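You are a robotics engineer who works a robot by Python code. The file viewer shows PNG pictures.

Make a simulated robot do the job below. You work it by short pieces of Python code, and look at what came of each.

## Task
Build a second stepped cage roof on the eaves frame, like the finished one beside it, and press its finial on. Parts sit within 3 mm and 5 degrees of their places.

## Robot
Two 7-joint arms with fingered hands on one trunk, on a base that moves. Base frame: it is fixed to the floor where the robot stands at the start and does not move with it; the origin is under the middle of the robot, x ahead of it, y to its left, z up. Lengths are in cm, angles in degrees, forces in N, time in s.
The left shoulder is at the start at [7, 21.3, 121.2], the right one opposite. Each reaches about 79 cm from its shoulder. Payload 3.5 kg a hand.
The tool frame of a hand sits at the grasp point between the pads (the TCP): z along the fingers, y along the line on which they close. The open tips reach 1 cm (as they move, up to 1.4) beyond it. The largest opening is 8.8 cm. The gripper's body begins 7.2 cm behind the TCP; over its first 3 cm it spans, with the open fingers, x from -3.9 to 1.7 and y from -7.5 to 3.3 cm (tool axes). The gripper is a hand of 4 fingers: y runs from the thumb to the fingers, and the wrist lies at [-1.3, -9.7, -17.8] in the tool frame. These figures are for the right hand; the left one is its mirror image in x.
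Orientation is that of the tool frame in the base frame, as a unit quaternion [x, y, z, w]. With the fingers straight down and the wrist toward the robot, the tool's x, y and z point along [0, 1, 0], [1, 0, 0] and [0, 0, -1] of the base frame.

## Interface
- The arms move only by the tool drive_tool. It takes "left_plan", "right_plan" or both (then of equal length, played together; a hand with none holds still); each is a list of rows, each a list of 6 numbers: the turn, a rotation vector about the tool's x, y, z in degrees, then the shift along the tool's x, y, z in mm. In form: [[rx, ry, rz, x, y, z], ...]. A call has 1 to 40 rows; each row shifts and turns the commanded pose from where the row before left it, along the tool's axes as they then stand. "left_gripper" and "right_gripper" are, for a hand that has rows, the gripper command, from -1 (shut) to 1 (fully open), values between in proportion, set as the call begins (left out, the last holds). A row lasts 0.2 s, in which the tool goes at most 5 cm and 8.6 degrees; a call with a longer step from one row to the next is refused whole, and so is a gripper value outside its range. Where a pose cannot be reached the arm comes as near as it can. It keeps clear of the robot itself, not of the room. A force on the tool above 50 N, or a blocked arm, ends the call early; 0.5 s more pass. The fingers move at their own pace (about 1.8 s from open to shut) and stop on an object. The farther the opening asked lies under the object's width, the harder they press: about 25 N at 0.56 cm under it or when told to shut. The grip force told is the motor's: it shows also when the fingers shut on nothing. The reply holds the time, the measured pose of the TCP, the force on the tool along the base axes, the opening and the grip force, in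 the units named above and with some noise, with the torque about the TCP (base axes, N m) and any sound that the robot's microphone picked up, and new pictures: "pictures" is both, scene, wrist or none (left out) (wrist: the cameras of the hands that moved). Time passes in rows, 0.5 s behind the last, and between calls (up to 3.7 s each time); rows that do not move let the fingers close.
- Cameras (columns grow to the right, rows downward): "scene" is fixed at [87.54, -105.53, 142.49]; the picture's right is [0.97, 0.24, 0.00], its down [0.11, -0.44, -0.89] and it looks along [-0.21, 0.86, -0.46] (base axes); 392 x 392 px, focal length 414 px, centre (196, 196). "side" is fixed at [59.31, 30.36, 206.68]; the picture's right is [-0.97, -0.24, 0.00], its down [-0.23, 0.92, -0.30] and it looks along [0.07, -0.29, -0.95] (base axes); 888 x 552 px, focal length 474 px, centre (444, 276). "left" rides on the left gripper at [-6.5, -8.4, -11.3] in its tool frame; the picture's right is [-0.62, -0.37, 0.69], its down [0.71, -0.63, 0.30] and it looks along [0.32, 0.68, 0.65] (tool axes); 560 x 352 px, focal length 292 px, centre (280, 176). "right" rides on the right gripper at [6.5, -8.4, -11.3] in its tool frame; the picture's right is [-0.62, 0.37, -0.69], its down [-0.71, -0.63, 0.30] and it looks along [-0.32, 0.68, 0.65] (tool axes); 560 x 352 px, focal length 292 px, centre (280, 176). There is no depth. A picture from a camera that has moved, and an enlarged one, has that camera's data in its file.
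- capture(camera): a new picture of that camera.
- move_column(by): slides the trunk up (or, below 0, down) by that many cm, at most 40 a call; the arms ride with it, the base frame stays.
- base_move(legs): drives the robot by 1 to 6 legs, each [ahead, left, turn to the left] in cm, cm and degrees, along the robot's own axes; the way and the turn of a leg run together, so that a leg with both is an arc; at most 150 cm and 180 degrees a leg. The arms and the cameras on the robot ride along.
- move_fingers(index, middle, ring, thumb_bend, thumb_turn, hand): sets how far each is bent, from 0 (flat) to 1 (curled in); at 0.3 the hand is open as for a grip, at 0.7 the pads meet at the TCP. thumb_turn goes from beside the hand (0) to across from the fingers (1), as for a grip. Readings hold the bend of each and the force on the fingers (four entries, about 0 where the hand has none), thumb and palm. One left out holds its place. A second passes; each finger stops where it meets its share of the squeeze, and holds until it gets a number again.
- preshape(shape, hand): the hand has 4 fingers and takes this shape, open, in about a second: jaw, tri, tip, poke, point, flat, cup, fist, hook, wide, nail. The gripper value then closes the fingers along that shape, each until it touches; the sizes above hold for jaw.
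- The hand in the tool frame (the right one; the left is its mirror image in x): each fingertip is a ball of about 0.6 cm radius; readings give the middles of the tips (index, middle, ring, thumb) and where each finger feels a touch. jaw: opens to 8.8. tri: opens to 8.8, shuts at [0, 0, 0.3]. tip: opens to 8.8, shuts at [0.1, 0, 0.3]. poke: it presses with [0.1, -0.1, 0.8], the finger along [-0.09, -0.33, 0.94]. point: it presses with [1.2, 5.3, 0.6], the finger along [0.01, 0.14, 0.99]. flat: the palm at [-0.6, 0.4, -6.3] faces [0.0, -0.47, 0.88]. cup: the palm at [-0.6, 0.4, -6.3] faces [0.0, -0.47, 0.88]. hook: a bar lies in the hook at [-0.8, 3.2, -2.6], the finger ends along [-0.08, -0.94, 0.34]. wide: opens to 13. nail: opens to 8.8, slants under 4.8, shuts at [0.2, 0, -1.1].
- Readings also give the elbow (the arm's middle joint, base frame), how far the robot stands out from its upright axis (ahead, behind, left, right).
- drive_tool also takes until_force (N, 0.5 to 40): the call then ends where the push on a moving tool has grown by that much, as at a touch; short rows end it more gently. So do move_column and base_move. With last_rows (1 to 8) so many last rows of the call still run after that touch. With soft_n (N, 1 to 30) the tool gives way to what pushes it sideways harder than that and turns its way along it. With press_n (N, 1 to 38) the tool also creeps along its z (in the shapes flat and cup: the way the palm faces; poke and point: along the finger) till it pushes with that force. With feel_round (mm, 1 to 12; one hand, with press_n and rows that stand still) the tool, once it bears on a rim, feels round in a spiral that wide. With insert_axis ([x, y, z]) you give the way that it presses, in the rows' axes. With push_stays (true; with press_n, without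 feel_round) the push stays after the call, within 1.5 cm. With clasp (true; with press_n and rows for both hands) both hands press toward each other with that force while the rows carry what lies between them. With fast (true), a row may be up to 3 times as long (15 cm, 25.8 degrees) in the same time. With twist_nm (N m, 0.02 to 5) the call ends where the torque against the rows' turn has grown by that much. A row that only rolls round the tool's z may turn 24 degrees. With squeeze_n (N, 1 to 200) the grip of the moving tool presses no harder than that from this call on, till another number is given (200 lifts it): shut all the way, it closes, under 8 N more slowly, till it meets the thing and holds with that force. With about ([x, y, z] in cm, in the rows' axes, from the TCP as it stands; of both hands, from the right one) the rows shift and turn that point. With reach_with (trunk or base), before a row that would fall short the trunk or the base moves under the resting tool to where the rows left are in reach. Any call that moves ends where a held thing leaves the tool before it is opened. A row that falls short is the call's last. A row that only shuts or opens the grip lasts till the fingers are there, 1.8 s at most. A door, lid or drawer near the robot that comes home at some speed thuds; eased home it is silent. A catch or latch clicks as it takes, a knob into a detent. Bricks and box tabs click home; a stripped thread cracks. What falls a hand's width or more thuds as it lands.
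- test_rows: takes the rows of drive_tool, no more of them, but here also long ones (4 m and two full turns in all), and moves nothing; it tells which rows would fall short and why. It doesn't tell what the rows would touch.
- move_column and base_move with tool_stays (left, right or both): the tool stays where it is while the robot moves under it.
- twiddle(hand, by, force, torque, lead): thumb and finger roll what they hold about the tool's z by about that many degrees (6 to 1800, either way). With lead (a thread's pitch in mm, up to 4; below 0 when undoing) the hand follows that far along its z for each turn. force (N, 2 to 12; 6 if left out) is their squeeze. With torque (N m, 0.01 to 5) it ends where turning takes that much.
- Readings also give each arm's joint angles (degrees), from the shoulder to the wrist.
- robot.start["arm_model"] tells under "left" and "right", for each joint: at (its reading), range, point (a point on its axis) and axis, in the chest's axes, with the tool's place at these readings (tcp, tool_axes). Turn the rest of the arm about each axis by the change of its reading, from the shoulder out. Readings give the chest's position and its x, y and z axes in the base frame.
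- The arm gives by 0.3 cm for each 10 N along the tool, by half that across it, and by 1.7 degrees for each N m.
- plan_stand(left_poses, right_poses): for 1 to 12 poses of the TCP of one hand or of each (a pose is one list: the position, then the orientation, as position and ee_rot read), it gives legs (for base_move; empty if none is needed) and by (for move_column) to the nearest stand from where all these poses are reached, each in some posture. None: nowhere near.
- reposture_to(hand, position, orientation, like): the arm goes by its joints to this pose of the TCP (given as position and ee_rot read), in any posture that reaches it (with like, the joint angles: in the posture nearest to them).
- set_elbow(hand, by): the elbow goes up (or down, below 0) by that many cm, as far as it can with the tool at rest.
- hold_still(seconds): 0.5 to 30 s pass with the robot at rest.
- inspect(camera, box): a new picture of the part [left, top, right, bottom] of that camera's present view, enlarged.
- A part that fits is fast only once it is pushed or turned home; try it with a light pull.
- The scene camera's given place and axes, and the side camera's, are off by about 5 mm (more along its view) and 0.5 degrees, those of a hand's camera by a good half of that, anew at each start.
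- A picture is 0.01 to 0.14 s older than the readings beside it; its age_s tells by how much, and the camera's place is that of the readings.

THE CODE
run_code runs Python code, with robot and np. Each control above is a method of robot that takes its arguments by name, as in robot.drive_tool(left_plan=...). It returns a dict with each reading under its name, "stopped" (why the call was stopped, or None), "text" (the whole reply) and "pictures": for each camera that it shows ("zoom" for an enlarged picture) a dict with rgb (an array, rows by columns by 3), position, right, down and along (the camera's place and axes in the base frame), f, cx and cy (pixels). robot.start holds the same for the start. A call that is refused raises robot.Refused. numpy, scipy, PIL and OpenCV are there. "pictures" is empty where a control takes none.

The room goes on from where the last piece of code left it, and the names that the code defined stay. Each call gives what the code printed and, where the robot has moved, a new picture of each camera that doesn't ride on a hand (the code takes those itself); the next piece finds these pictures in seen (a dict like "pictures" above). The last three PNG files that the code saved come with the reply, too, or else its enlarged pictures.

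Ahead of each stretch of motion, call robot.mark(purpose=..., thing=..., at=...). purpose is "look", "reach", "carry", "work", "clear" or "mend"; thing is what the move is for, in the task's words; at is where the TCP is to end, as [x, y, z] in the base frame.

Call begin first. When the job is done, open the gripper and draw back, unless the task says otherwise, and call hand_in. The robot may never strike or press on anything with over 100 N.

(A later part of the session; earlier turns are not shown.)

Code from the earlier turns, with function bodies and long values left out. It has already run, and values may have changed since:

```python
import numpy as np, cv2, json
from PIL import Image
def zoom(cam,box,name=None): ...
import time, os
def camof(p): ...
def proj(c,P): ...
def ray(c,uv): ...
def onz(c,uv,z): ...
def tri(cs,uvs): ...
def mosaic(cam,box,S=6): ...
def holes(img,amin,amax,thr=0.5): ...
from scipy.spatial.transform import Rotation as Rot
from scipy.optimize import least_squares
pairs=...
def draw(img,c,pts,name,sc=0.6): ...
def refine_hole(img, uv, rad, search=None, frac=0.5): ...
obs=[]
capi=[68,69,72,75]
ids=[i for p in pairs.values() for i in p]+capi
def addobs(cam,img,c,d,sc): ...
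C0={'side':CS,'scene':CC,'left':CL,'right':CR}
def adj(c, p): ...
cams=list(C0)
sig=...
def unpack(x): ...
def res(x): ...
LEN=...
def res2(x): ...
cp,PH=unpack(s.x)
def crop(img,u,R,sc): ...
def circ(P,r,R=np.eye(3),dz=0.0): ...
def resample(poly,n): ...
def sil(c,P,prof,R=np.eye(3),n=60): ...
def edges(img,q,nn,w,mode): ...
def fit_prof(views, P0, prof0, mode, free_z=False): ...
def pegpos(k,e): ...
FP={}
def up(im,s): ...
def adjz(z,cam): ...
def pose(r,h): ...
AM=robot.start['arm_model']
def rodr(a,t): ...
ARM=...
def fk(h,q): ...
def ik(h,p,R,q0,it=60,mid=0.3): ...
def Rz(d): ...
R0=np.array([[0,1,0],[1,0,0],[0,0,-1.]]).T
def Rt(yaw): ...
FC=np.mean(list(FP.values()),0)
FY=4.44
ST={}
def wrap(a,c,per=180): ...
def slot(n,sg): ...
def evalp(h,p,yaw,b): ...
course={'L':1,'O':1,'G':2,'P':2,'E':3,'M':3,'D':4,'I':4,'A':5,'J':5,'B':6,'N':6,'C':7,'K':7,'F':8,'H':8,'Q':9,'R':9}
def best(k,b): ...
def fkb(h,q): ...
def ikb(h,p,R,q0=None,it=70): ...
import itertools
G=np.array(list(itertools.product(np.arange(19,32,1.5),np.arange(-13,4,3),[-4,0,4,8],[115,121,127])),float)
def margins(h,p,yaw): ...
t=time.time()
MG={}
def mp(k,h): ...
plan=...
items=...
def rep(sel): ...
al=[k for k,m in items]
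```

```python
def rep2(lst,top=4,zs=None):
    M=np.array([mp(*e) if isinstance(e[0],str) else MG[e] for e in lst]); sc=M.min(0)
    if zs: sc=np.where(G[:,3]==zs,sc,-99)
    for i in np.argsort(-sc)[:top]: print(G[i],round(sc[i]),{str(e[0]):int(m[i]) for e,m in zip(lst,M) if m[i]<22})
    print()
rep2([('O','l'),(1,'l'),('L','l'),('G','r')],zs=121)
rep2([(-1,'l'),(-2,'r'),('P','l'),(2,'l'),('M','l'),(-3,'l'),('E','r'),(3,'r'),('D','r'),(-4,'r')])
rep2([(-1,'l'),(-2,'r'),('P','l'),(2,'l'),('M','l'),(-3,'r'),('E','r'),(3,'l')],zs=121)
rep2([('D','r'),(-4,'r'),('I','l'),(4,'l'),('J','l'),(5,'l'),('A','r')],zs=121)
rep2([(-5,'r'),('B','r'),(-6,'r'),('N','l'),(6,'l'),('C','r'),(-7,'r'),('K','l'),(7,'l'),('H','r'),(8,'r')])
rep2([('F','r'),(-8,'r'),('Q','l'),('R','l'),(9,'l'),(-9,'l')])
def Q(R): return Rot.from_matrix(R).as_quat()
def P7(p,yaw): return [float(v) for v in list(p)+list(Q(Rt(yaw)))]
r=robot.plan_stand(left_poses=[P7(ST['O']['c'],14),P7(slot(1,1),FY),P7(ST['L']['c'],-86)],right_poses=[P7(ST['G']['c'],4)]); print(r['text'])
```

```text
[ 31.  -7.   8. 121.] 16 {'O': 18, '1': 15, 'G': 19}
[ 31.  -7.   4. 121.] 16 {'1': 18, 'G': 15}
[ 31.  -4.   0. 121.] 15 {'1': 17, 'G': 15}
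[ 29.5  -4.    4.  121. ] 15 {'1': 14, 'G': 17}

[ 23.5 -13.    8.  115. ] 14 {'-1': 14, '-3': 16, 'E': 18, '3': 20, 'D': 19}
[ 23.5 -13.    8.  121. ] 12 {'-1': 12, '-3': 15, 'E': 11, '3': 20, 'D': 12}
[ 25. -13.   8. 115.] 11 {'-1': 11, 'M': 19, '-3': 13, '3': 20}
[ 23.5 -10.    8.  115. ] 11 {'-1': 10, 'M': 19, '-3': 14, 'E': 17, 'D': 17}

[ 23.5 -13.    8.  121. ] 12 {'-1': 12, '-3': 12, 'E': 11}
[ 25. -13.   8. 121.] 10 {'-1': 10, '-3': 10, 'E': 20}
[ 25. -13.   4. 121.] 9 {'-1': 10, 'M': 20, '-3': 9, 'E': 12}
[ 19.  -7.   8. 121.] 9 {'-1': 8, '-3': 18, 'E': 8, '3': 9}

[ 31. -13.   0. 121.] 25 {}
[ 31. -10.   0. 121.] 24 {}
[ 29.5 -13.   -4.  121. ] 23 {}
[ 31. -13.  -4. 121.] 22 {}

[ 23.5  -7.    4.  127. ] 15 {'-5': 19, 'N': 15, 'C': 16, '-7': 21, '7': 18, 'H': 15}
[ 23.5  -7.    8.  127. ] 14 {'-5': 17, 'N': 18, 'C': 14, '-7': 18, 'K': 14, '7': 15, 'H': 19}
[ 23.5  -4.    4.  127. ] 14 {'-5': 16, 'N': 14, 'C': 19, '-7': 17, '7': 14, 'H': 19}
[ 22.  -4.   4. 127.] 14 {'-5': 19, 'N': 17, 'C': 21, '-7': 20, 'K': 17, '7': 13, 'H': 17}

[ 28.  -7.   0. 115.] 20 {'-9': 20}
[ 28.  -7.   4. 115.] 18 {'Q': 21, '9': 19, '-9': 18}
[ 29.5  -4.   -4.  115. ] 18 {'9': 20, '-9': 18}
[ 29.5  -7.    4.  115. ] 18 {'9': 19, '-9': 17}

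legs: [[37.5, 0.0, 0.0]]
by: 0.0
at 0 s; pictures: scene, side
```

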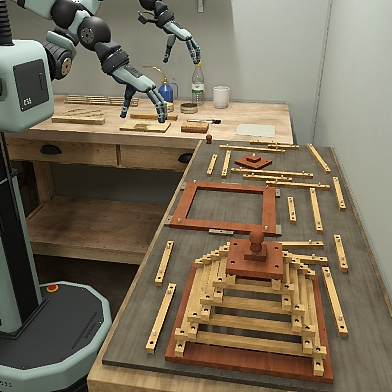

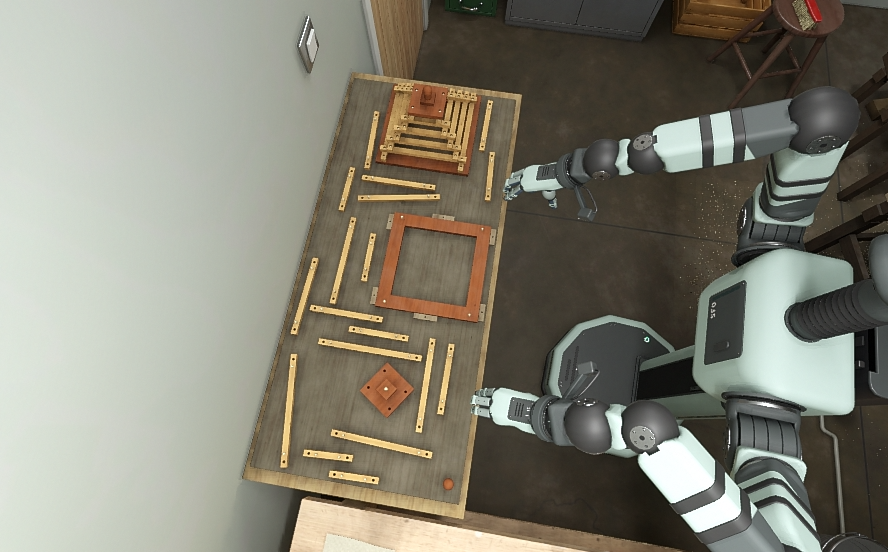

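```python
state={'r':robot.start}
def keep(r):
    state['r']=r; return r
def base_to(x,y,hd,**kw):
    bx,by,bh=state['r']['robot x, y, heading']; th=np.radians(hd-bh)
    d=Rz(-(bh+(hd-bh)/2))@np.array([x-bx,y-by,0]); k=1 if abs(th)<1e-6 else (th/2)/np.sin(th/2)
    return keep(robot.base_move(legs=[[float(d[0]*k),float(d[1]*k),float(hd-bh)]],**kw))
robot.mark(purpose='reach',thing='first long stick of the roof',at=[77.5,24.5,122.2])
r=base_to(28.5,-3.5,4.0); print(r['text'])
```

```text
clock: 2.9
left_position: [77.51, 24.96, 122.25]
left_ee_rot: [0.681, 0.733, -0.001, 0.0]
left_wrist_force: [0.0, 0.0, -0.6]
left_ft_torque: [0.03, -0.03, 0.03]
left_finger_gap: 8.77
left_grasp_force: 0.0
left_shape: jaw
left_bend: [0.3, 0.3, 0.3, 0.3, 0.97]
left_finger forces: [0.1, 0.1, 0.0, 0.0, 0.0, 0.0]
left_fingertips: [[-0.56, 4.82, 0.18], [0.95, 4.96, 0.33], [2.31, 5.05, -0.09], [0.03, -4.98, 0.12]]
left_joint angles: [160.3, 39.0, 42.9, 105.2, 59.9, -18.2, -29.5]
left_elbow: [42.82, 36.0, 142.98]
right_position: [83.35, -16.87, 116.26]
right_ee_rot: [0.68, 0.733, -0.002, 0.001]
right_wrist_force: [0.1, 0.0, 0.0]
right_ft_torque: [0.05, -0.01, 0.02]
right_finger_gap: 8.77
right_grasp_force: 0.0
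right_shape: jaw
right_bend: [0.3, 0.3, 0.3, 0.3, 0.97]
right_finger forces: [0.1, 0.1, 0.1, 0.0, 0.1, 0.1]
right_fingertips: [[0.5, 5.01, 0.17], [-0.92, 5.03, 0.25], [-2.31, 5.01, -0.03], [-0.02, -4.9, 0.16]]
right_joint angles: [163.8, 2.9, 8.6, 109.5, 9.0, -17.4, 0.1]
right_elbow: [48.61, -24.5, 148.8]
trunk travel left (down, up): [-77.5, 6.5]
robot x, y, heading: [28.59, -3.68, 4.5]
stands out: [59.8, 26.5, 46.2, 27.3]
chest position: [29.05, -3.35, 121.2]
chest axes: [[0.9972, 0.075, -0.0033], [-0.075, 0.9972, -0.0005], [0.0032, 0.0008, 1.0]]
at 3 s; pictures: scene, side
```

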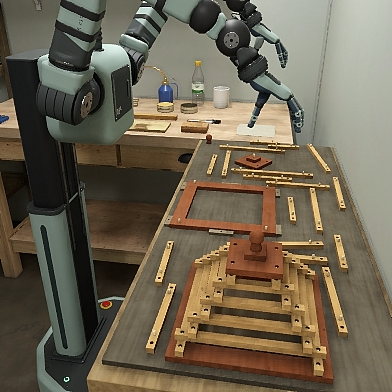

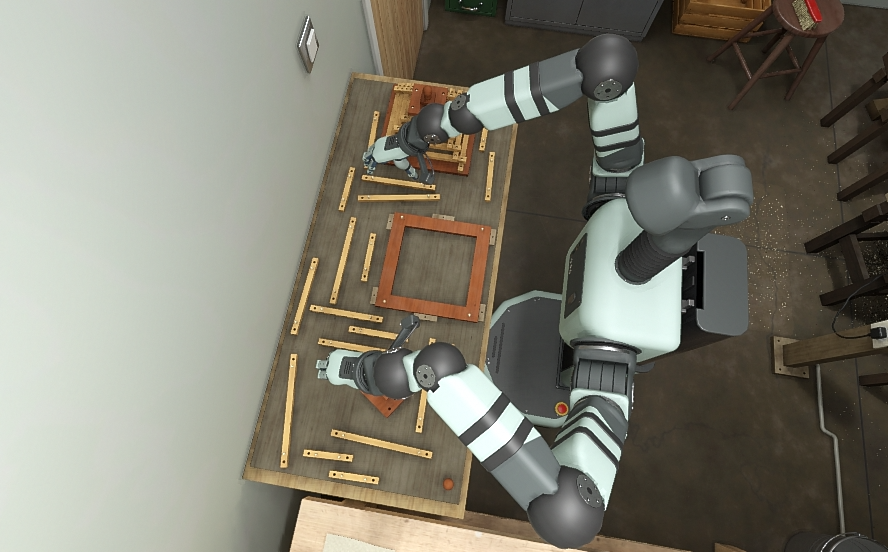

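```python
SZ={'side':(888,552),'scene':(392,392),'left':(560,352),'right':(560,352)}
class Shots:
    # lazily fetched 6x tiles of one camera while the robot stands
    def __init__(s,cam):
        s.cam=cam; p=robot.capture(camera=cam)['pictures'][cam]; s.base=p['rgb']; s.nom=camof(p); s.tiles=[]; s.p=cp[cam].copy()
    @property
    def c(s): return adj(s.nom,s.p)
    def inview(s,P,m=3):
        c=s.c; u=proj(c,P); W,H=SZ[s.cam]
        return (P-c['position'])@c['along']>2 and m<u[0]<W-m and m<u[1]<H-m
    def tile(s,P,marg):
        W,H=SZ[s.cam]; u=proj(s.c,P)
        for img,cn,box in s.tiles:
            if max(u[0]-marg,0)>=box[0] and min(u[0]+marg,W)<=box[2] and max(u[1]-marg,0)>=box[1] and min(u[1]+marg,H)<=box[3]: return img,adj(cn,s.p)
        k=min(6,H/(2*marg+1)); w,h=W/k,H/k; x=float(np.clip(u[0]-w/2,0,W-w)); y=float(np.clip(u[1]-h/2,0,H-h)); box=[x,y,x+w,y+h]
        z=robot.inspect(camera=s.cam,box=box)['pictures']['zoom']; s.tiles.append((z['rgb'],camof(z),box)); return z['rgb'],adj(camof(z),s.p)
    def pxcm(s,P): c=s.c; return c['f']/((P-c['position'])@c['along'])
def contour_search(img,q,nn,srch,mode):
    # best 2-D offset of a contour by summed outward gradient
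    f=img.astype(np.float32)
    g=np.log(f[...,0]+25) if mode=='hole' else -(f[...,2]+1)/(f[...,0]+8)
    g=cv2.GaussianBlur(g,(0,0),1.0); gx=cv2.Sobel(g,cv2.CV_32F,1,0)/8; gy=cv2.Sobel(g,cv2.CV_32F,0,1)/8
    S=int(np.ceil(srch)); pad=S+400
    gx=cv2.copyMakeBorder(gx,pad,pad,pad,pad,cv2.BORDER_CONSTANT); gy=cv2.copyMakeBorder(gy,pad,pad,pad,pad,cv2.BORDER_CONSTANT)
    acc=np.zeros((2*S+1,2*S+1),np.float32); cap=0.12 if mode=='hole' else 0.03
    for (x,y),(a,b) in zip(np.floor(q).astype(int)+pad,nn):
        acc+=np.clip(a*gx[y-S:y+S+1,x-S:x+S+1]+b*gy[y-S:y+S+1,x-S:x+S+1],-cap,cap)/cap
    i=np.unravel_index(acc.argmax(),acc.shape); return np.array([i[1]-S,i[0]-S],float),acc.max()/len(q)
def fit2d(img,q,nn,d,mode,minst):
    for w in(3.5,2,1.5):
        off,st=edges(img,q+d,nn,w,mode); ok=(st>minst)&(np.abs(off)<w-0.3)
        if ok.sum()<12: return d,0,9
        A=np.hstack([nn[ok],np.ones((ok.sum(),1))]); b=off[ok]; wt=np.ones(len(b))
        for it in range(8):
            x=np.linalg.solve((A*wt[:,None]).T@A+np.diag([.01,.01,1.0]),(A*wt[:,None]).T@b); e=b-A@x; wt=1/(1+(e/0.35)**2)
        d=d+x[:2]
    return d,(np.abs(e)<0.6).sum()/len(q),x[2]
def meas_hole(S,P,R=np.eye(3),tol=0.4,r=0.334):
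    P=np.asarray(P,float)
    if not S.inview(P): return None
    k=S.pxcm(P); img,c=S.tile(P,k*(r*1.3+tol)+2); k*=c['f']/S.nom['f']
    q,nn=sil(c,P,[(r,0)],R); d,sc=contour_search(img,q,nn,k*tol,'hole')
    if sc<0.45: return None
    d,inl,dr=fit2d(img,q,nn,d,'hole',6)
    if inl<0.6: return None
    u=proj(c,P)+d
    return dict(xy=np.array([(u[0]-c['cx'])/c['f'],(u[1]-c['cy'])/c['f']]),inl=inl,dr=dr/k,d=d/k,sc=sc,f=c['f'])
LM={i:PH[i].copy() for i in ids}   # standing landmarks
VIEWS=[dict(cam=k,nom=C0[k],obs={i:np.array([(uv[0]-C0[k]['cx'])/C0[k]['f'],(uv[1]-C0[k]['cy'])/C0[k]['f']]) for kk,i,uv in obs if kk==k}) for k in cams]
def look(S,names=None,tol=0.5,add=True,maxn=99,verbose=False):
    o={}
    names=[n for n in (names or list(LM)) if S.inview(LM[n],6)]
    names.sort(key=lambda n:np.linalg.norm(LM[n]-S.c['position']))
    for n in names:
        m=meas_hole(S,LM[n],tol=tol)
        if m and m['inl']>0.8:
            o[n]=m['xy']
            if verbose: print(n,m['d'].round(3),round(m['inl'],2),round(m['dr'],3))
        if len(o)>=maxn: break
    if add and len(o)>=2: VIEWS.append(dict(cam=S.cam,nom=S.nom,obs=o))
    return o
t=time.time()
SL,SR=Shots('left'),Shots('right'); look(SL,verbose=True); print(); look(SR,verbose=True); print(time.time()-t)
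Image.fromarray(np.hstack([SL.base,SR.base])).save('v.png')
```

```text
72 [-0.123  0.144] 1.0 0.006
68 [-0.134  0.132] 1.0 0.007
75 [-0.131  0.151] 1.0 0.006
69 [-0.14  0.14] 1.0 0.007
58 [-0.148  0.124] 1.0 0.001
59 [-0.152  0.13 ] 1.0 0.002
62 [-0.161  0.142] 1.0 0.001
79 [-0.149  0.161] 1.0 0.001
55 [-0.168  0.135] 1.0 -0.0
57 [-0.169  0.142] 1.0 0.0
67 [-0.163  0.152] 1.0 -0.003
60 [-0.167  0.15 ] 1.0 -0.002
80 [-0.157  0.171] 1.0 -0.002
53 [-0.183  0.149] 1.0 -0.001
83 [-0.165  0.176] 1.0 -0.004

52 [ 0.047 -0.154] 0.9 -0.002
54 [ 0.062 -0.134] 1.0 0.002
51 [ 0.042 -0.153] 1.0 0.0
48 [ 0.034 -0.17 ] 1.0 0.001
50 [ 0.038 -0.163] 0.97 -0.001
39 [ 0.026 -0.178] 1.0 0.001
55 [ 0.059 -0.126] 1.0 0.001
53 [ 0.04  -0.141] 1.0 -0.001
35 [ 0.022 -0.183] 1.0 -0.0
37 [ 0.025 -0.172] 0.9 -0.0
57 [ 0.054 -0.125] 1.0 0.0
16 [ 0.006 -0.207] 1.0 -0.0
10.418976068496704
at 3 s; pictures: v.png
```

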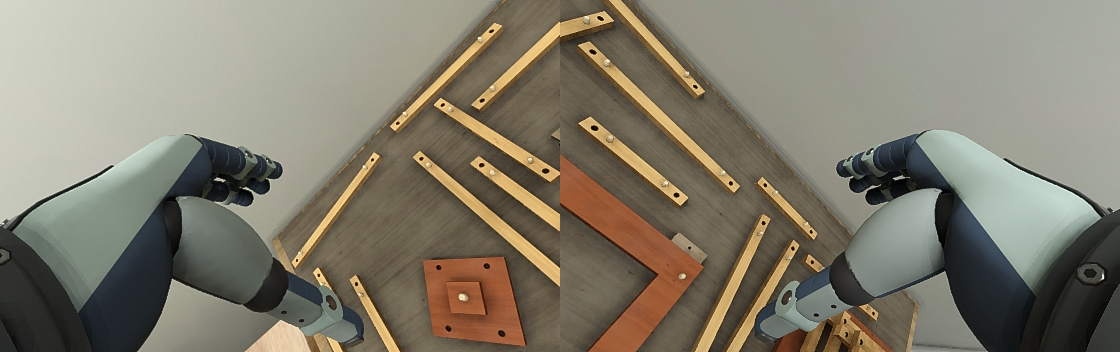

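```python
from scipy.sparse import lil_matrix
ALLM={i:PH[i].copy() for i in ids}
def bundle(sp=0.02,sa=0.02,verbose=True,views=None):
    global cp
    views=views or VIEWS
    names=ids; ix={n:i for i,n in enumerate(names)}; hv=[i for i,v in enumerate(views) if v['cam'] in('left','right')]; nL=len(names)
    x0=np.concatenate([np.concatenate([cp[k] for k in cams]),[ALLM[ids[0]][2],ALLM[capi[0]][2]],np.array([ALLM[n][:2] for n in names]).ravel(),np.zeros(6*len(hv))])
    iscap=np.array([n in capi for n in names]); o2=26+2*nL
    pre=[]
    for v in views:
        kk=[n for n in v['obs'] if n in ix]; pre.append((np.array([ix[n] for n in kk],int),np.array([v['obs'][n] for n in kk]).reshape(-1,2)))
    def un(x): return np.hstack([x[26:o2].reshape(-1,2),np.where(iscap,x[25],x[24])[:,None]])
    def rs(x,split=False):
        P=un(x); r=[]
        for i,v in enumerate(views):
            p=x[6*cams.index(v['cam']):][:6]
            if i in hv: p=p+x[o2+6*hv.index(i):][:6]
            c=adj(v['nom'],p); c['f']=1;c['cx']=c['cy']=0
            r.append(((proj(c,P[pre[i][0]])-pre[i][1])*(1752 if i in hv else 2600)/0.15).ravel())
        if split: return r
        r+=[x[:24]/np.concatenate([sig[k] for k in cams]),(x[o2:].reshape(-1,6)/np.array([sp]*3+[sa]*3)).ravel(),[(np.linalg.norm(P[ix[i]]-P[ix[j]])-LEN[k])/0.003 for k,(i,j) in pairs.items()]]
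        return np.concatenate(r)
    s=least_squares(rs,x0,loss='soft_l1',f_scale=3,x_scale='jac'); x=s.x
    for n,k in enumerate(cams): cp[k]=x[6*n:6*n+6].copy()
    P=un(x); sh=(P-np.array([ALLM[n] for n in names]))
    for n in names:
        ALLM[n]=P[ix[n]].copy()
        if n in LM: LM[n]=ALLM[n].copy()
    if verbose:
        for k in cams: print(k,cp[k].round(3))
        print('z',x[24:26].round(3),'shift',sh.mean(0).round(3),'cost',round(s.cost,1))
        for i,r in enumerate(rs(x,True)): print(views[i]['cam'],len(r)//2,round(float(np.sqrt((r**2).mean())*0.15),3),x[o2+6*hv.index(i):][:6].round(3) if i in hv else '')
    return x
x=bundle()
```

```text
side [-0.269  0.39   0.332 -0.19  -0.225  0.179]
scene [ 0.18  -0.171 -0.641  0.386  0.018 -0.15 ]
left [ 0.08  -0.061 -0.23  -0.416 -0.232 -0.267]
right [-0.185  0.022 -0.332  0.244  0.052  0.233]
z [90.076 90.077] shift [-0.096  0.167  0.043] cost 44.2
side 40 0.043 
scene 30 0.077 
left 23 0.034 [-0.034  0.014 -0.032 -0.042 -0.023 -0.007]
right 12 0.06 [ 0.019 -0.018  0.035  0.035  0.017  0.005]
left 15 0.028 [ 0.035 -0.015  0.031  0.036  0.02   0.005]
right 12 0.046 [-0.021  0.018 -0.037 -0.032 -0.016 -0.003]
at 3 s; pictures: none, as the robot has not moved
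```

```python
ODO={0:np.zeros(3),1:np.zeros(3)}; STAND=[1]
for i,v in enumerate(VIEWS): v['stand']=0 if i<4 else 1
PIV=np.array([75.,-7,0])
def odo_cam(c,o):
    R=Rz(o[2]); d=dict(c); d['position']=R@(c['position']-PIV)+PIV+np.array([o[0],o[1],0])
    for k in('right','down','along'): d[k]=R@c[k]
    return d
class Shots(Shots):
    def __init__(s,cam):
        p=robot.capture(camera=cam)['pictures'][cam]; s.cam=cam; s.base=p['rgb']; s.nom=camof(p); s.tiles=[]; s.dp=np.zeros(6); s.stand=STAND[0]
    def fix(s,cn):
        if s.cam in('left','right'): cn=odo_cam(cn,ODO[s.stand])
        return adj(cn,cp[s.cam]+s.dp)
    @property
    def c(s): return s.fix(s.nom)
    def tile(s,P,marg):
        W,H=SZ[s.cam]; u=proj(s.c,P)
        for img,cn,box in s.tiles:
            if max(u[0]-marg,0)>=box[0] and min(u[0]+marg,W)<=box[2] and max(u[1]-marg,0)>=box[1] and min(u[1]+marg,H)<=box[3]: return img,s.fix(cn)
        k=min(6,H/(2*marg+1)); w,h=W/k,H/k; x=float(np.clip(u[0]-w/2,0,W-w)); y=float(np.clip(u[1]-h/2,0,H-h)); box=[x,y,x+w,y+h]
        z=robot.inspect(camera=s.cam,box=box)['pictures']['zoom']; s.tiles.append((z['rgb'],camof(z),box)); return z['rgb'],s.fix(camof(z))
def look(S,names=None,tol=0.5,add=True,maxn=99,verbose=False):
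    o={}
    names=[n for n in (names or list(LM)) if S.inview(LM[n],6)]
    names.sort(key=lambda n:np.linalg.norm(LM[n]-S.c['position'])); ds=[]
    for n in names:
        m=meas_hole(S,LM[n],tol=tol)
        if m and m['inl']>0.8: o[n]=m['xy']; ds.append((n,m['d'].round(3).tolist()))
        if len(o)>=maxn: break
    if verbose: print(S.cam,ds)
    if add and len(o)>=2: VIEWS.append(dict(cam=S.cam,nom=S.nom,obs=o,stand=S.stand))
    return o
def bundle(sp=0.005,sa=0.005,verbose=True,last=99):
    views=VIEWS; names=ids; ix={n:i for i,n in enumerate(names)}; hv=[i for i,v in enumerate(views) if v['cam'] in('left','right')]; nL=len(names); nS=len(ODO)-1
    x0=np.concatenate([np.concatenate([cp[k] for k in cams]),[ALLM[ids[0]][2],ALLM[capi[0]][2]],np.array([ALLM[n][:2] for n in names]).ravel(),np.concatenate([ODO[i+1] for i in range(nS)])]+[views[i].get('dp',np.zeros(6)) for i in hv])
    iscap=np.array([n in capi for n in names]); o1=26+2*nL; o2=o1+3*nS; pre=[]
    for v in views:
        kk=[n for n in v['obs'] if n in ix]; pre.append((np.array([ix[n] for n in kk],int),np.array([v['obs'][n] for n in kk]).reshape(-1,2)))
    def un(x): return np.hstack([x[26:o1].reshape(-1,2),np.where(iscap,x[25],x[24])[:,None]])
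    def rs(x,split=False):
        P=un(x); r=[]
        for i,v in enumerate(views):
            p=x[6*cams.index(v['cam']):][:6]; c=v['nom']
            if i in hv:
                p=p+x[o2+6*hv.index(i):][:6]
                if v['stand']: c=odo_cam(c,x[o1+3*(v['stand']-1):][:3])
            c=adj(c,p); c['f']=1;c['cx']=c['cy']=0
            r.append(((proj(c,P[pre[i][0]])-pre[i][1])*(1752 if i in hv else 2600)/0.15).ravel())
        if split: return r
        r+=[x[:24]/np.concatenate([sig[k] for k in cams]),x[o1:o2]/0.3,(x[o2:].reshape(-1,6)/np.array([sp]*3+[sa]*3)).ravel(),[(np.linalg.norm(P[ix[i]]-P[ix[j]])-LEN[k])/0.003 for k,(i,j) in pairs.items()]]
        return np.concatenate(r)
    s=least_squares(rs,x0,loss='soft_l1',f_scale=3,x_scale='jac',max_nfev=30); x=s.x
    for n,k in enumerate(cams): cp[k]=x[6*n:6*n+6].copy()
    for i in range(nS): ODO[i+1]=x[o1+3*i:][:3].copy()
    for i in hv: views[i]['dp']=x[o2+6*hv.index(i):][:6].copy()
    P=un(x); sh=(P-np.array([ALLM[n] for n in names]))
    for n in names:
        ALLM[n]=P[ix[n]].copy()
        if n in LM: LM[n]=ALLM[n].copy()
    for k,(i,j) in pairs.items():
        a,b=ALLM[i],ALLM[j]; ST[k]=dict(c=(a+b)/2,ang=np.degrees(np.arctan2(*(b-a)[1::-1])),L=LEN[k])
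    # carry the frame's pegs along with the landmarks
    A=np.array([PH[n] for n in names]); Rr,_=Rot.align_vectors(P-P.mean(0),A-A.mean(0)); global FC,FY,FPN
    FPN={k:Rr.apply(v-A.mean(0))+P.mean(0) for k,v in FP.items()}; FC=np.mean(list(FPN.values()),0); FY=4.438+np.degrees(Rr.as_rotvec()[2])
    if verbose:
        for k in cams: print(k,cp[k].round(3))
        print('z',x[24:26].round(3),'shift',sh.mean(0).round(3),'cost',round(s.cost,1),'odo',{k:v.round(3).tolist() for k,v in ODO.items() if k},'frame',FC.round(3),round(FY,3))
        for i,r in list(enumerate(rs(x,True)))[-last:]: print(views[i]['cam'],len(r)//2,round(float(np.sqrt((r**2).mean())*0.15),3),views[i]['dp'].round(3) if i in hv else '')
bundle()
# tool pose from the hand camera's stated place
for h,S in(('left',SL),('right',SR)):
    for r_,c in((robot.start,C0[h]),(state['r'],S.nom)):
        p,R=pose(r_,h); B=np.stack([c['right'],c['down'],c['along']],1)
        print(h,(R.T@(c['position']-p)).round(2),(R.T@B).T.round(3).tolist())
```

```text
side [-0.418  0.234  0.367 -0.19  -0.177  0.339]
scene [-0.081 -0.126 -0.777  0.383  0.17  -0.076]
left [ 0.066 -0.202 -0.146 -0.316 -0.22  -0.184]
right [-0.119  0.008 -0.267  0.163  0.115  0.33 ]
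z [90.094 90.096] shift [ 0.113 -0.185  0.018] cost 137.7 odo {1: [-0.062, -0.125, -0.062]} frame [72.043 -7.19  90.179] 4.432
side 40 0.066 
scene 30 0.083 
left 23 0.088 [-0.017  0.02  -0.03  -0.013 -0.007  0.009]
right 12 0.104 [ 0.023 -0.     0.017 -0.001  0.017  0.01 ]
left 15 0.074 [ 0.017 -0.02   0.03   0.013  0.007 -0.009]
right 12 0.078 [-0.023  0.    -0.017  0.001 -0.017 -0.01 ]
left [ -6.58  -8.42 -11.39] [[-0.62, -0.37, 0.692], [0.715, -0.629, 0.304], [0.323, 0.684, 0.655]]
left [ -6.55  -8.4  -11.36] [[-0.619, -0.369, 0.693], [0.714, -0.632, 0.302], [0.326, 0.682, 0.655]]
right [  6.5   -8.48 -11.38] [[-0.621, 0.367, -0.692], [-0.713, -0.631, 0.305], [-0.325, 0.683, 0.654]]
right [  6.36  -8.29 -11.33] [[-0.622, 0.369, -0.691], [-0.714, -0.63, 0.306], [-0.322, 0.684, 0.655]]
at 3 s; pictures: none, as the robot has not moved
```

```python
bundle(sp=0.03,sa=0.03,verbose=False); bundle.__defaults__=(0.03,0.03,True,99)
print(FC,FY,ODO,ST['O'])
ZT=lambda: ALLM[ids[0]][2]   # top of a lying stick
def cur(h):
    p,R=pose(state['r'],h); o=ODO[STAND[0]]; Ro=Rz(o[2]); return Ro@(p-PIV)+PIV+np.array([o[0],o[1],0]),Ro@R
def toread(p):
    o=ODO[STAND[0]]; return Rz(-o[2])@(np.asarray(p)-PIV-np.array([o[0],o[1],0]))+PIV
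def yawof(R): return np.degrees(np.arctan2(R[1,1],R[0,1]))
def rows(poses):
    out=[]
    for (p0,Ra),(p1,Rb) in zip(poses[:-1],poses[1:]):
        out.append([float(v) for v in list(np.degrees(Rot.from_matrix(Ra.T@Rb).as_rotvec()))+list(Ra.T@(p1-p0)*10)])
    return out
from scipy.special import comb
def curve(ctrl,Ra,Rb,w=(0.1,0.9),dyaw=None,M=400):
    ctrl=np.array(ctrl,float); n=len(ctrl)-1; t=np.linspace(0,1,M)
    P=sum(comb(n,i)*((1-t)**(n-i)*t**i)[:,None]*ctrl[i] for i in range(n+1))
    s=np.concatenate([[0],np.cumsum(np.linalg.norm(np.diff(P,axis=0),axis=1))]); u=s/s[-1] if s[-1]>1e-6 else t
    a=np.clip((u-w[0])/(w[1]-w[0]),0,1); a=0.5*a+0.5*a*a*(3-2*a)
    if dyaw is None: dyaw=wrap(yawof(Rb)-yawof(Ra),0,360)
    rem=Rot.from_matrix((Rz(dyaw)@Ra).T@Rb).as_rotvec()
    Rs=Rot.from_euler('z',(a*dyaw)[:,None],degrees=True).as_matrix()@Ra@Rot.from_rotvec(a[:,None]*rem).as_matrix()
    return P,Rs
def timed(P,Rs,v=4.2,w=8.0,N=None,ramp=3):
    ds=np.linalg.norm(np.diff(P,axis=0),axis=1)/v; da=np.degrees(Rot.from_matrix(Rs[:-1].transpose(0,2,1)@Rs[1:]).magnitude())/w
    s=np.concatenate([[0],np.cumsum((ds**4+da**4)**.25+1e-9)])
    def prof(n): i=np.arange(n)+0.5; return np.minimum(1,np.minimum(i/(ramp-0.5),(n-i)/ramp))
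    if N is None:
        N=2
        while prof(N).sum()<s[-1]: N+=1
    c=np.concatenate([[0],np.cumsum(prof(N))]); c=c/c[-1]*s[-1]; k=np.interp(c,s,np.arange(len(s))); out=[]
    for kk in k:
        i=min(int(kk),len(s)-2); f=kk-i
        out.append((P[i]*(1-f)+P[i+1]*f,Rs[i]@Rot.from_rotvec(f*Rot.from_matrix(Rs[i].T@Rs[i+1]).as_rotvec()).as_matrix()))
    return out
EZ=np.array([0,0,1.])
def gcmd(op): return float(op/8.8*2-1)
pL,RL=cur('left'); tL=ST['O']['c']+EZ*3.0; RLt=Rt(wrap(ST['O']['ang']-90,0))
pR,RR=cur('right'); tR=ST['G']['c']+EZ*3.0; RRt=Rt(wrap(ST['G']['ang']-90,0))
cL=curve([pL,tL+EZ*10,tL],RL,RLt); cR=curve([pR,tR+EZ*10,tR],RR,RRt)
a=timed(*cL); b=timed(*cR,N=len(a)-1); print(len(a))
r=robot.test_rows(left_plan=rows(a),right_plan=rows(b)); print(r.keys(),r['text'])
r=robot.test_rows(left_plan=[[0,0,90,0,900,0]]); print(r['text'])
r=robot.test_rows(left_plan=[[0,0,-90,0,-200,0],[0,0,0,0,0,0]]); print(r['text'])
```

```text
[72.0176376  -7.16638519 90.14029767] 4.44370933308343 {0: array([0., 0., 0.]), 1: array([-0.04823839, -0.09482757, -0.06491978])} {'c': array([96.73800106, 35.87682535, 90.05559336]), 'ang': np.float64(104.0268604838907), 'L': 23.4}
13
dict_keys(['stopped', 'text', 'every row is in reach', 'left fingertips at the last pose, as now bent (base frame)', 'right fingertips at the last pose, as now bent (base frame)', 'pictures']) every row is in reach
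left fingertips at the last pose, as now bent (base frame): [[101.4, 36.6, 92.9], [101.1, 38.0, 92.8], [100.8, 39.4, 93.1], [91.6, 34.7, 93.0]]
right fingertips at the last pose, as now bent (base frame): [[100.3, -2.2, 92.9], [100.5, -3.5, 92.8], [100.6, -4.9, 93.1], [90.5, -3.4, 93.0]]
left hand would fall short: row 1 (row 1: the arm is stretched; short by 69.4 cm and 69.0 degrees; no clear posture reaches the last pose from here; with reach_with the robot looks for a place from which the rows are in reach)
left fingertips at the last pose, as now bent (base frame): [[166.9, 26.6, 122.0], [168.3, 26.6, 121.9], [169.7, 26.7, 122.2], [166.6, 36.5, 122.1]]
left hand would fall short: row 1, 2 (row 1: joint 1, 5 at its end (1 is at the shoulder); short by 8.7 cm and 38.0 degrees; the last pose is in reach with the trunk moved by 5.0 cm; with reach_with the robot looks for a place from which the rows are in reach)
left fingertips at the last pose, as now bent (base frame): [[57.5, 28.3, 122.1], [56.1, 28.2, 122.0], [54.7, 28.1, 122.3], [57.7, 18.3, 122.2]]
at 3 s; pictures: scene, side
```

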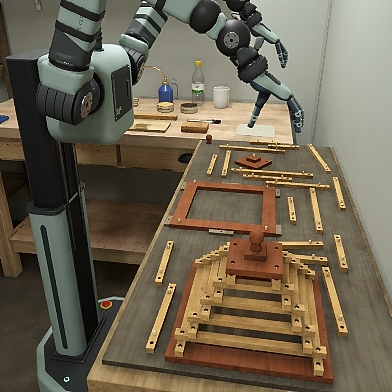

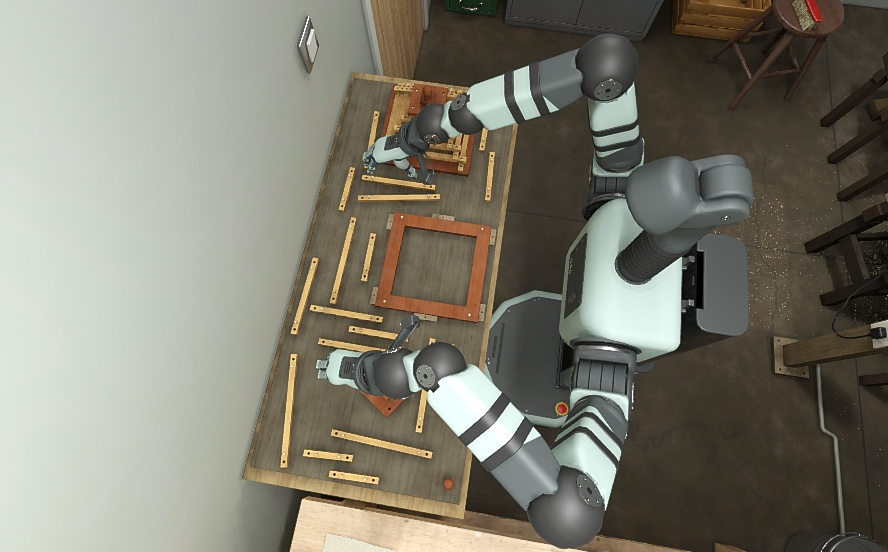

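```python
def brief(r,hs=('left','right')):
    print('t',r['clock'],'stopped:',r['stopped'])
    for h in hs:
        p,R=cur(h); print(h,p.round(2),'yaw',round(yawof(R),2),'tilt',np.degrees(R[:2,2]).round(2),'F',r[h+'_wrist_force'],'T',r[h+'_ft_torque'],'gap',r[h+'_finger_gap'],r[h+'_grasp_force'],'ff',r[h+'_finger forces'],'q',np.round(r[h+'_joint angles']).astype(int).tolist())
    known=('clock','left_','right_','trunk','robot x','stands out','chest')
    ex=[l for l in r['text'].split('\n') if not l.startswith(known)]
    if ex: print(ex)
def mark(purpose,thing,at): robot.mark(purpose=purpose,thing=thing,at=[round(float(v),1) for v in toread(at)])
mark('reach','long stick for the first course (and a stick for the second)',tL)
r=keep(robot.drive_tool(left_plan=rows(a),right_plan=rows(b),left_gripper=gcmd(3.0),right_gripper=gcmd(3.0))); brief(r)
print(tL,tR,r['left_fingertips'],r['right_fingertips'],r['left_bend'])
SL,SR=Shots('left'),Shots('right'); look(SL,verbose=True); look(SR,verbose=True)
Image.fromarray(np.hstack([SL.base,SR.base])).resize((1680,528),Image.LANCZOS).save('v.png')
```

```text
t 6.5 stopped: None
left [96.43 35.85 93.2 ] yaw 14.15 tilt [-0.3 -0.2] F [-0.7, -0.1, 0.2] T [-0.02, 0.04, 0.0] gap 2.93 0.2 ff [0.0, 0.1, 0.0, 0.0, 0.0, 0.1] q [102, 25, 33, 48, 26, -13, -35]
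right [95.36 -3.05 93.1 ] yaw 4.23 tilt [-0.07 -0.25] F [-0.7, 0.4, 0.3] T [0.0, 0.0, 0.0] gap 2.92 0.1 ff [0.0, 0.0, 0.0, 0.1, 0.0, 0.0] q [112, -16, 11, 65, 15, -10, 10]
["left joints allow a turn about the tool's z of: [30.0, -30.0]", "right joints allow a turn about the tool's z of: [30.0, -70.0]"]
[96.73800106 35.87682535 93.05559336] [95.51995204 -3.12026915 93.05559336] [[-0.56, 2.08, 0.34], [0.88, 2.08, 0.29], [2.38, 2.07, -0.03], [0.03, -2.2, 0.24]] [[0.53, 2.14, 0.29], [-0.86, 2.03, 0.3], [-2.27, 2.25, -0.05], [-0.04, -2.17, 0.29]] [0.57, 0.56, 0.56, 0.58, 1.0]
left [(67, [-0.102, 0.073])]
right [(54, [-0.339, 0.123]), (57, [-0.328, -0.062]), (53, [-0.234, 0.039]), (51, [-0.193, 0.168]), (50, [-0.179, 0.144])]
at 6 s; pictures: scene, side, v.png
```

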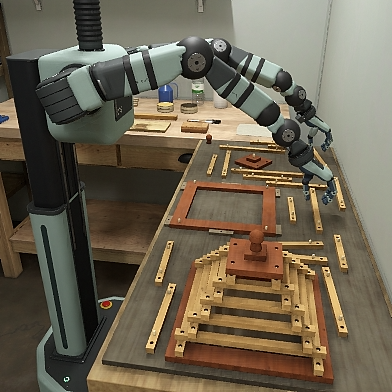

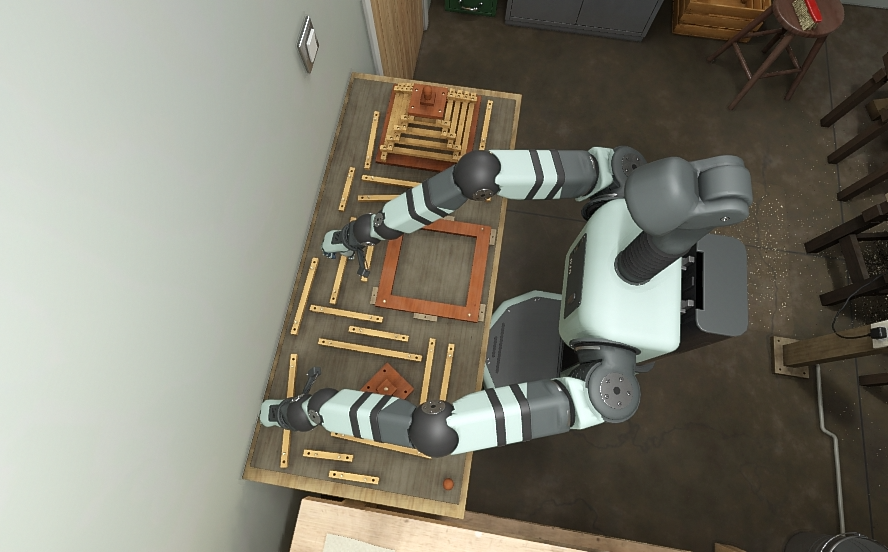

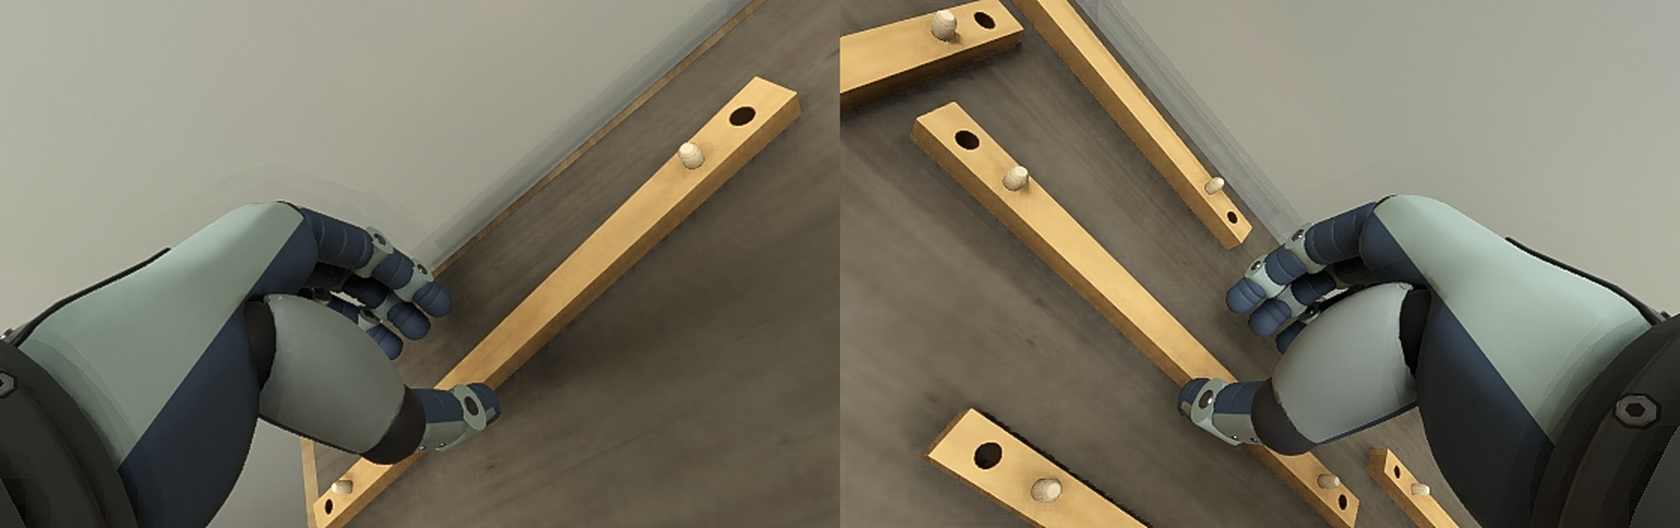

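```python
for S in(SL,SR):
    print(S.cam,S.nom['position'],S.nom['along'],[(t[1]['position'].tolist(),t[1]['along'].tolist()) for t in S.tiles[:3]])
    r_=robot.capture(camera=S.cam); p=r_['pictures'][S.cam]; print(p['position'],p['along'],p['age_s'],r_['taken'],r_['text'])
VIEWS.pop()
SL,SR=Shots('left'),Shots('right'); look(SL,verbose=True,tol=0.7); look(SR,verbose=True,tol=0.7)
bundle()
```

```text
left [ 90.    27.76 104.62] [ 0.5792  0.481  -0.6581] [([90.0, 27.76, 104.62], [0.5792, 0.481, -0.6581]), ([90.0, 27.76, 104.62], [0.5792, 0.481, -0.6581])]
[ 90.    27.76 104.62] [ 0.5792  0.481  -0.6581] 0.015  taken
right [ 86.38   3.   104.47] [ 0.7051 -0.2729 -0.6545] [([86.38, 3.0, 104.47], [0.7051, -0.2729, -0.6545]), ([86.38, 3.0, 104.47], [0.7051, -0.2729, -0.6545]), ([86.38, 3.0, 104.47], [0.7051, -0.2729, -0.6545])]
[ 86.38   3.   104.47] [ 0.7051 -0.2729 -0.6545] 0.024  taken
left [(67, [-0.102, 0.073])]
right [(54, [-0.339, 0.123]), (57, [-0.328, -0.062]), (53, [-0.234, 0.039]), (51, [-0.193, 0.168]), (50, [-0.179, 0.145])]
side [-0.202  0.336  0.357 -0.195 -0.259  0.06 ]
scene [ 0.406 -0.135 -0.682  0.387 -0.092 -0.206]
left [ 0.154 -0.092 -0.285 -0.522 -0.274 -0.363]
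right [-0.091  0.051 -0.242  0.366  0.023  0.117]
z [90.069 90.07 ] shift [-0.09   0.143  0.013] cost 52.7 odo {1: [0.002, 0.023, -0.06]} frame [71.987 -7.076 90.153] 4.723
side 40 0.045 
scene 30 0.088 
left 23 0.033 [-0.028 -0.01  -0.029 -0.024 -0.017  0.008]
right 12 0.058 [-0.007  0.008  0.007  0.001  0.005  0.04 ]
left 15 0.029 [ 0.032  0.008  0.026  0.015  0.011 -0.015]
right 12 0.063 [-0.069  0.011 -0.08  -0.035 -0.052 -0.01 ]
right 5 0.101 [ 0.079 -0.018  0.06   0.042  0.045 -0.025]
at 6 s; pictures: 166_zoom.png, 167_zoom.png, 168_zoom.png
```

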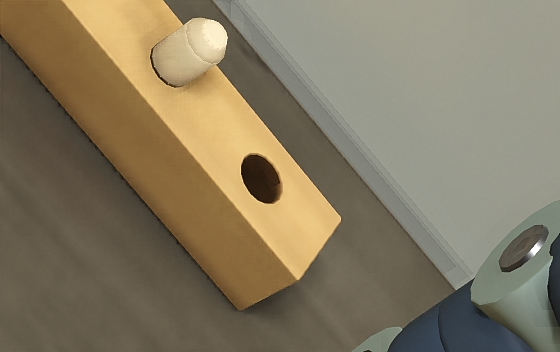

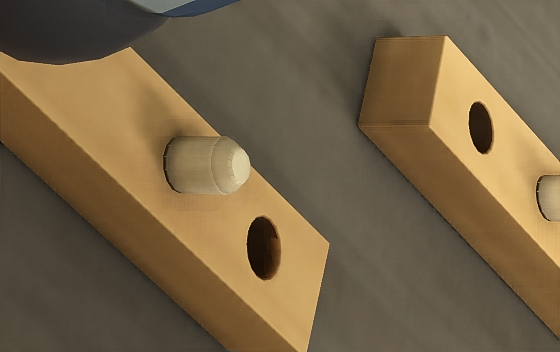

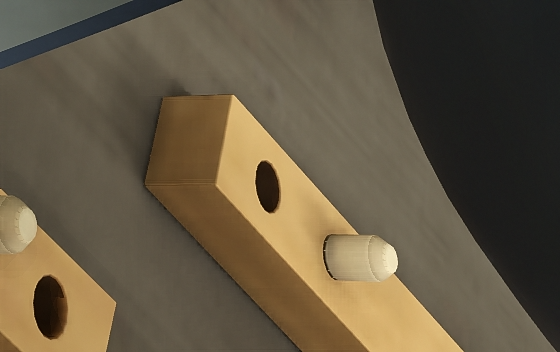

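```python
img,c=SR.tile(LM[55],20); img2,c2=SL.tile((LM[67]*0.93+LM[83]*0.07),20); img3,c3=SR.tile(LM[54],20); img4,c4=SL.tile(LM[83],20)
Image.fromarray(up(np.vstack([np.hstack([img,img2]),np.hstack([img3,img4])]),1.4)).save('v.png')
```

```text
at 6 s; pictures: v.png
```

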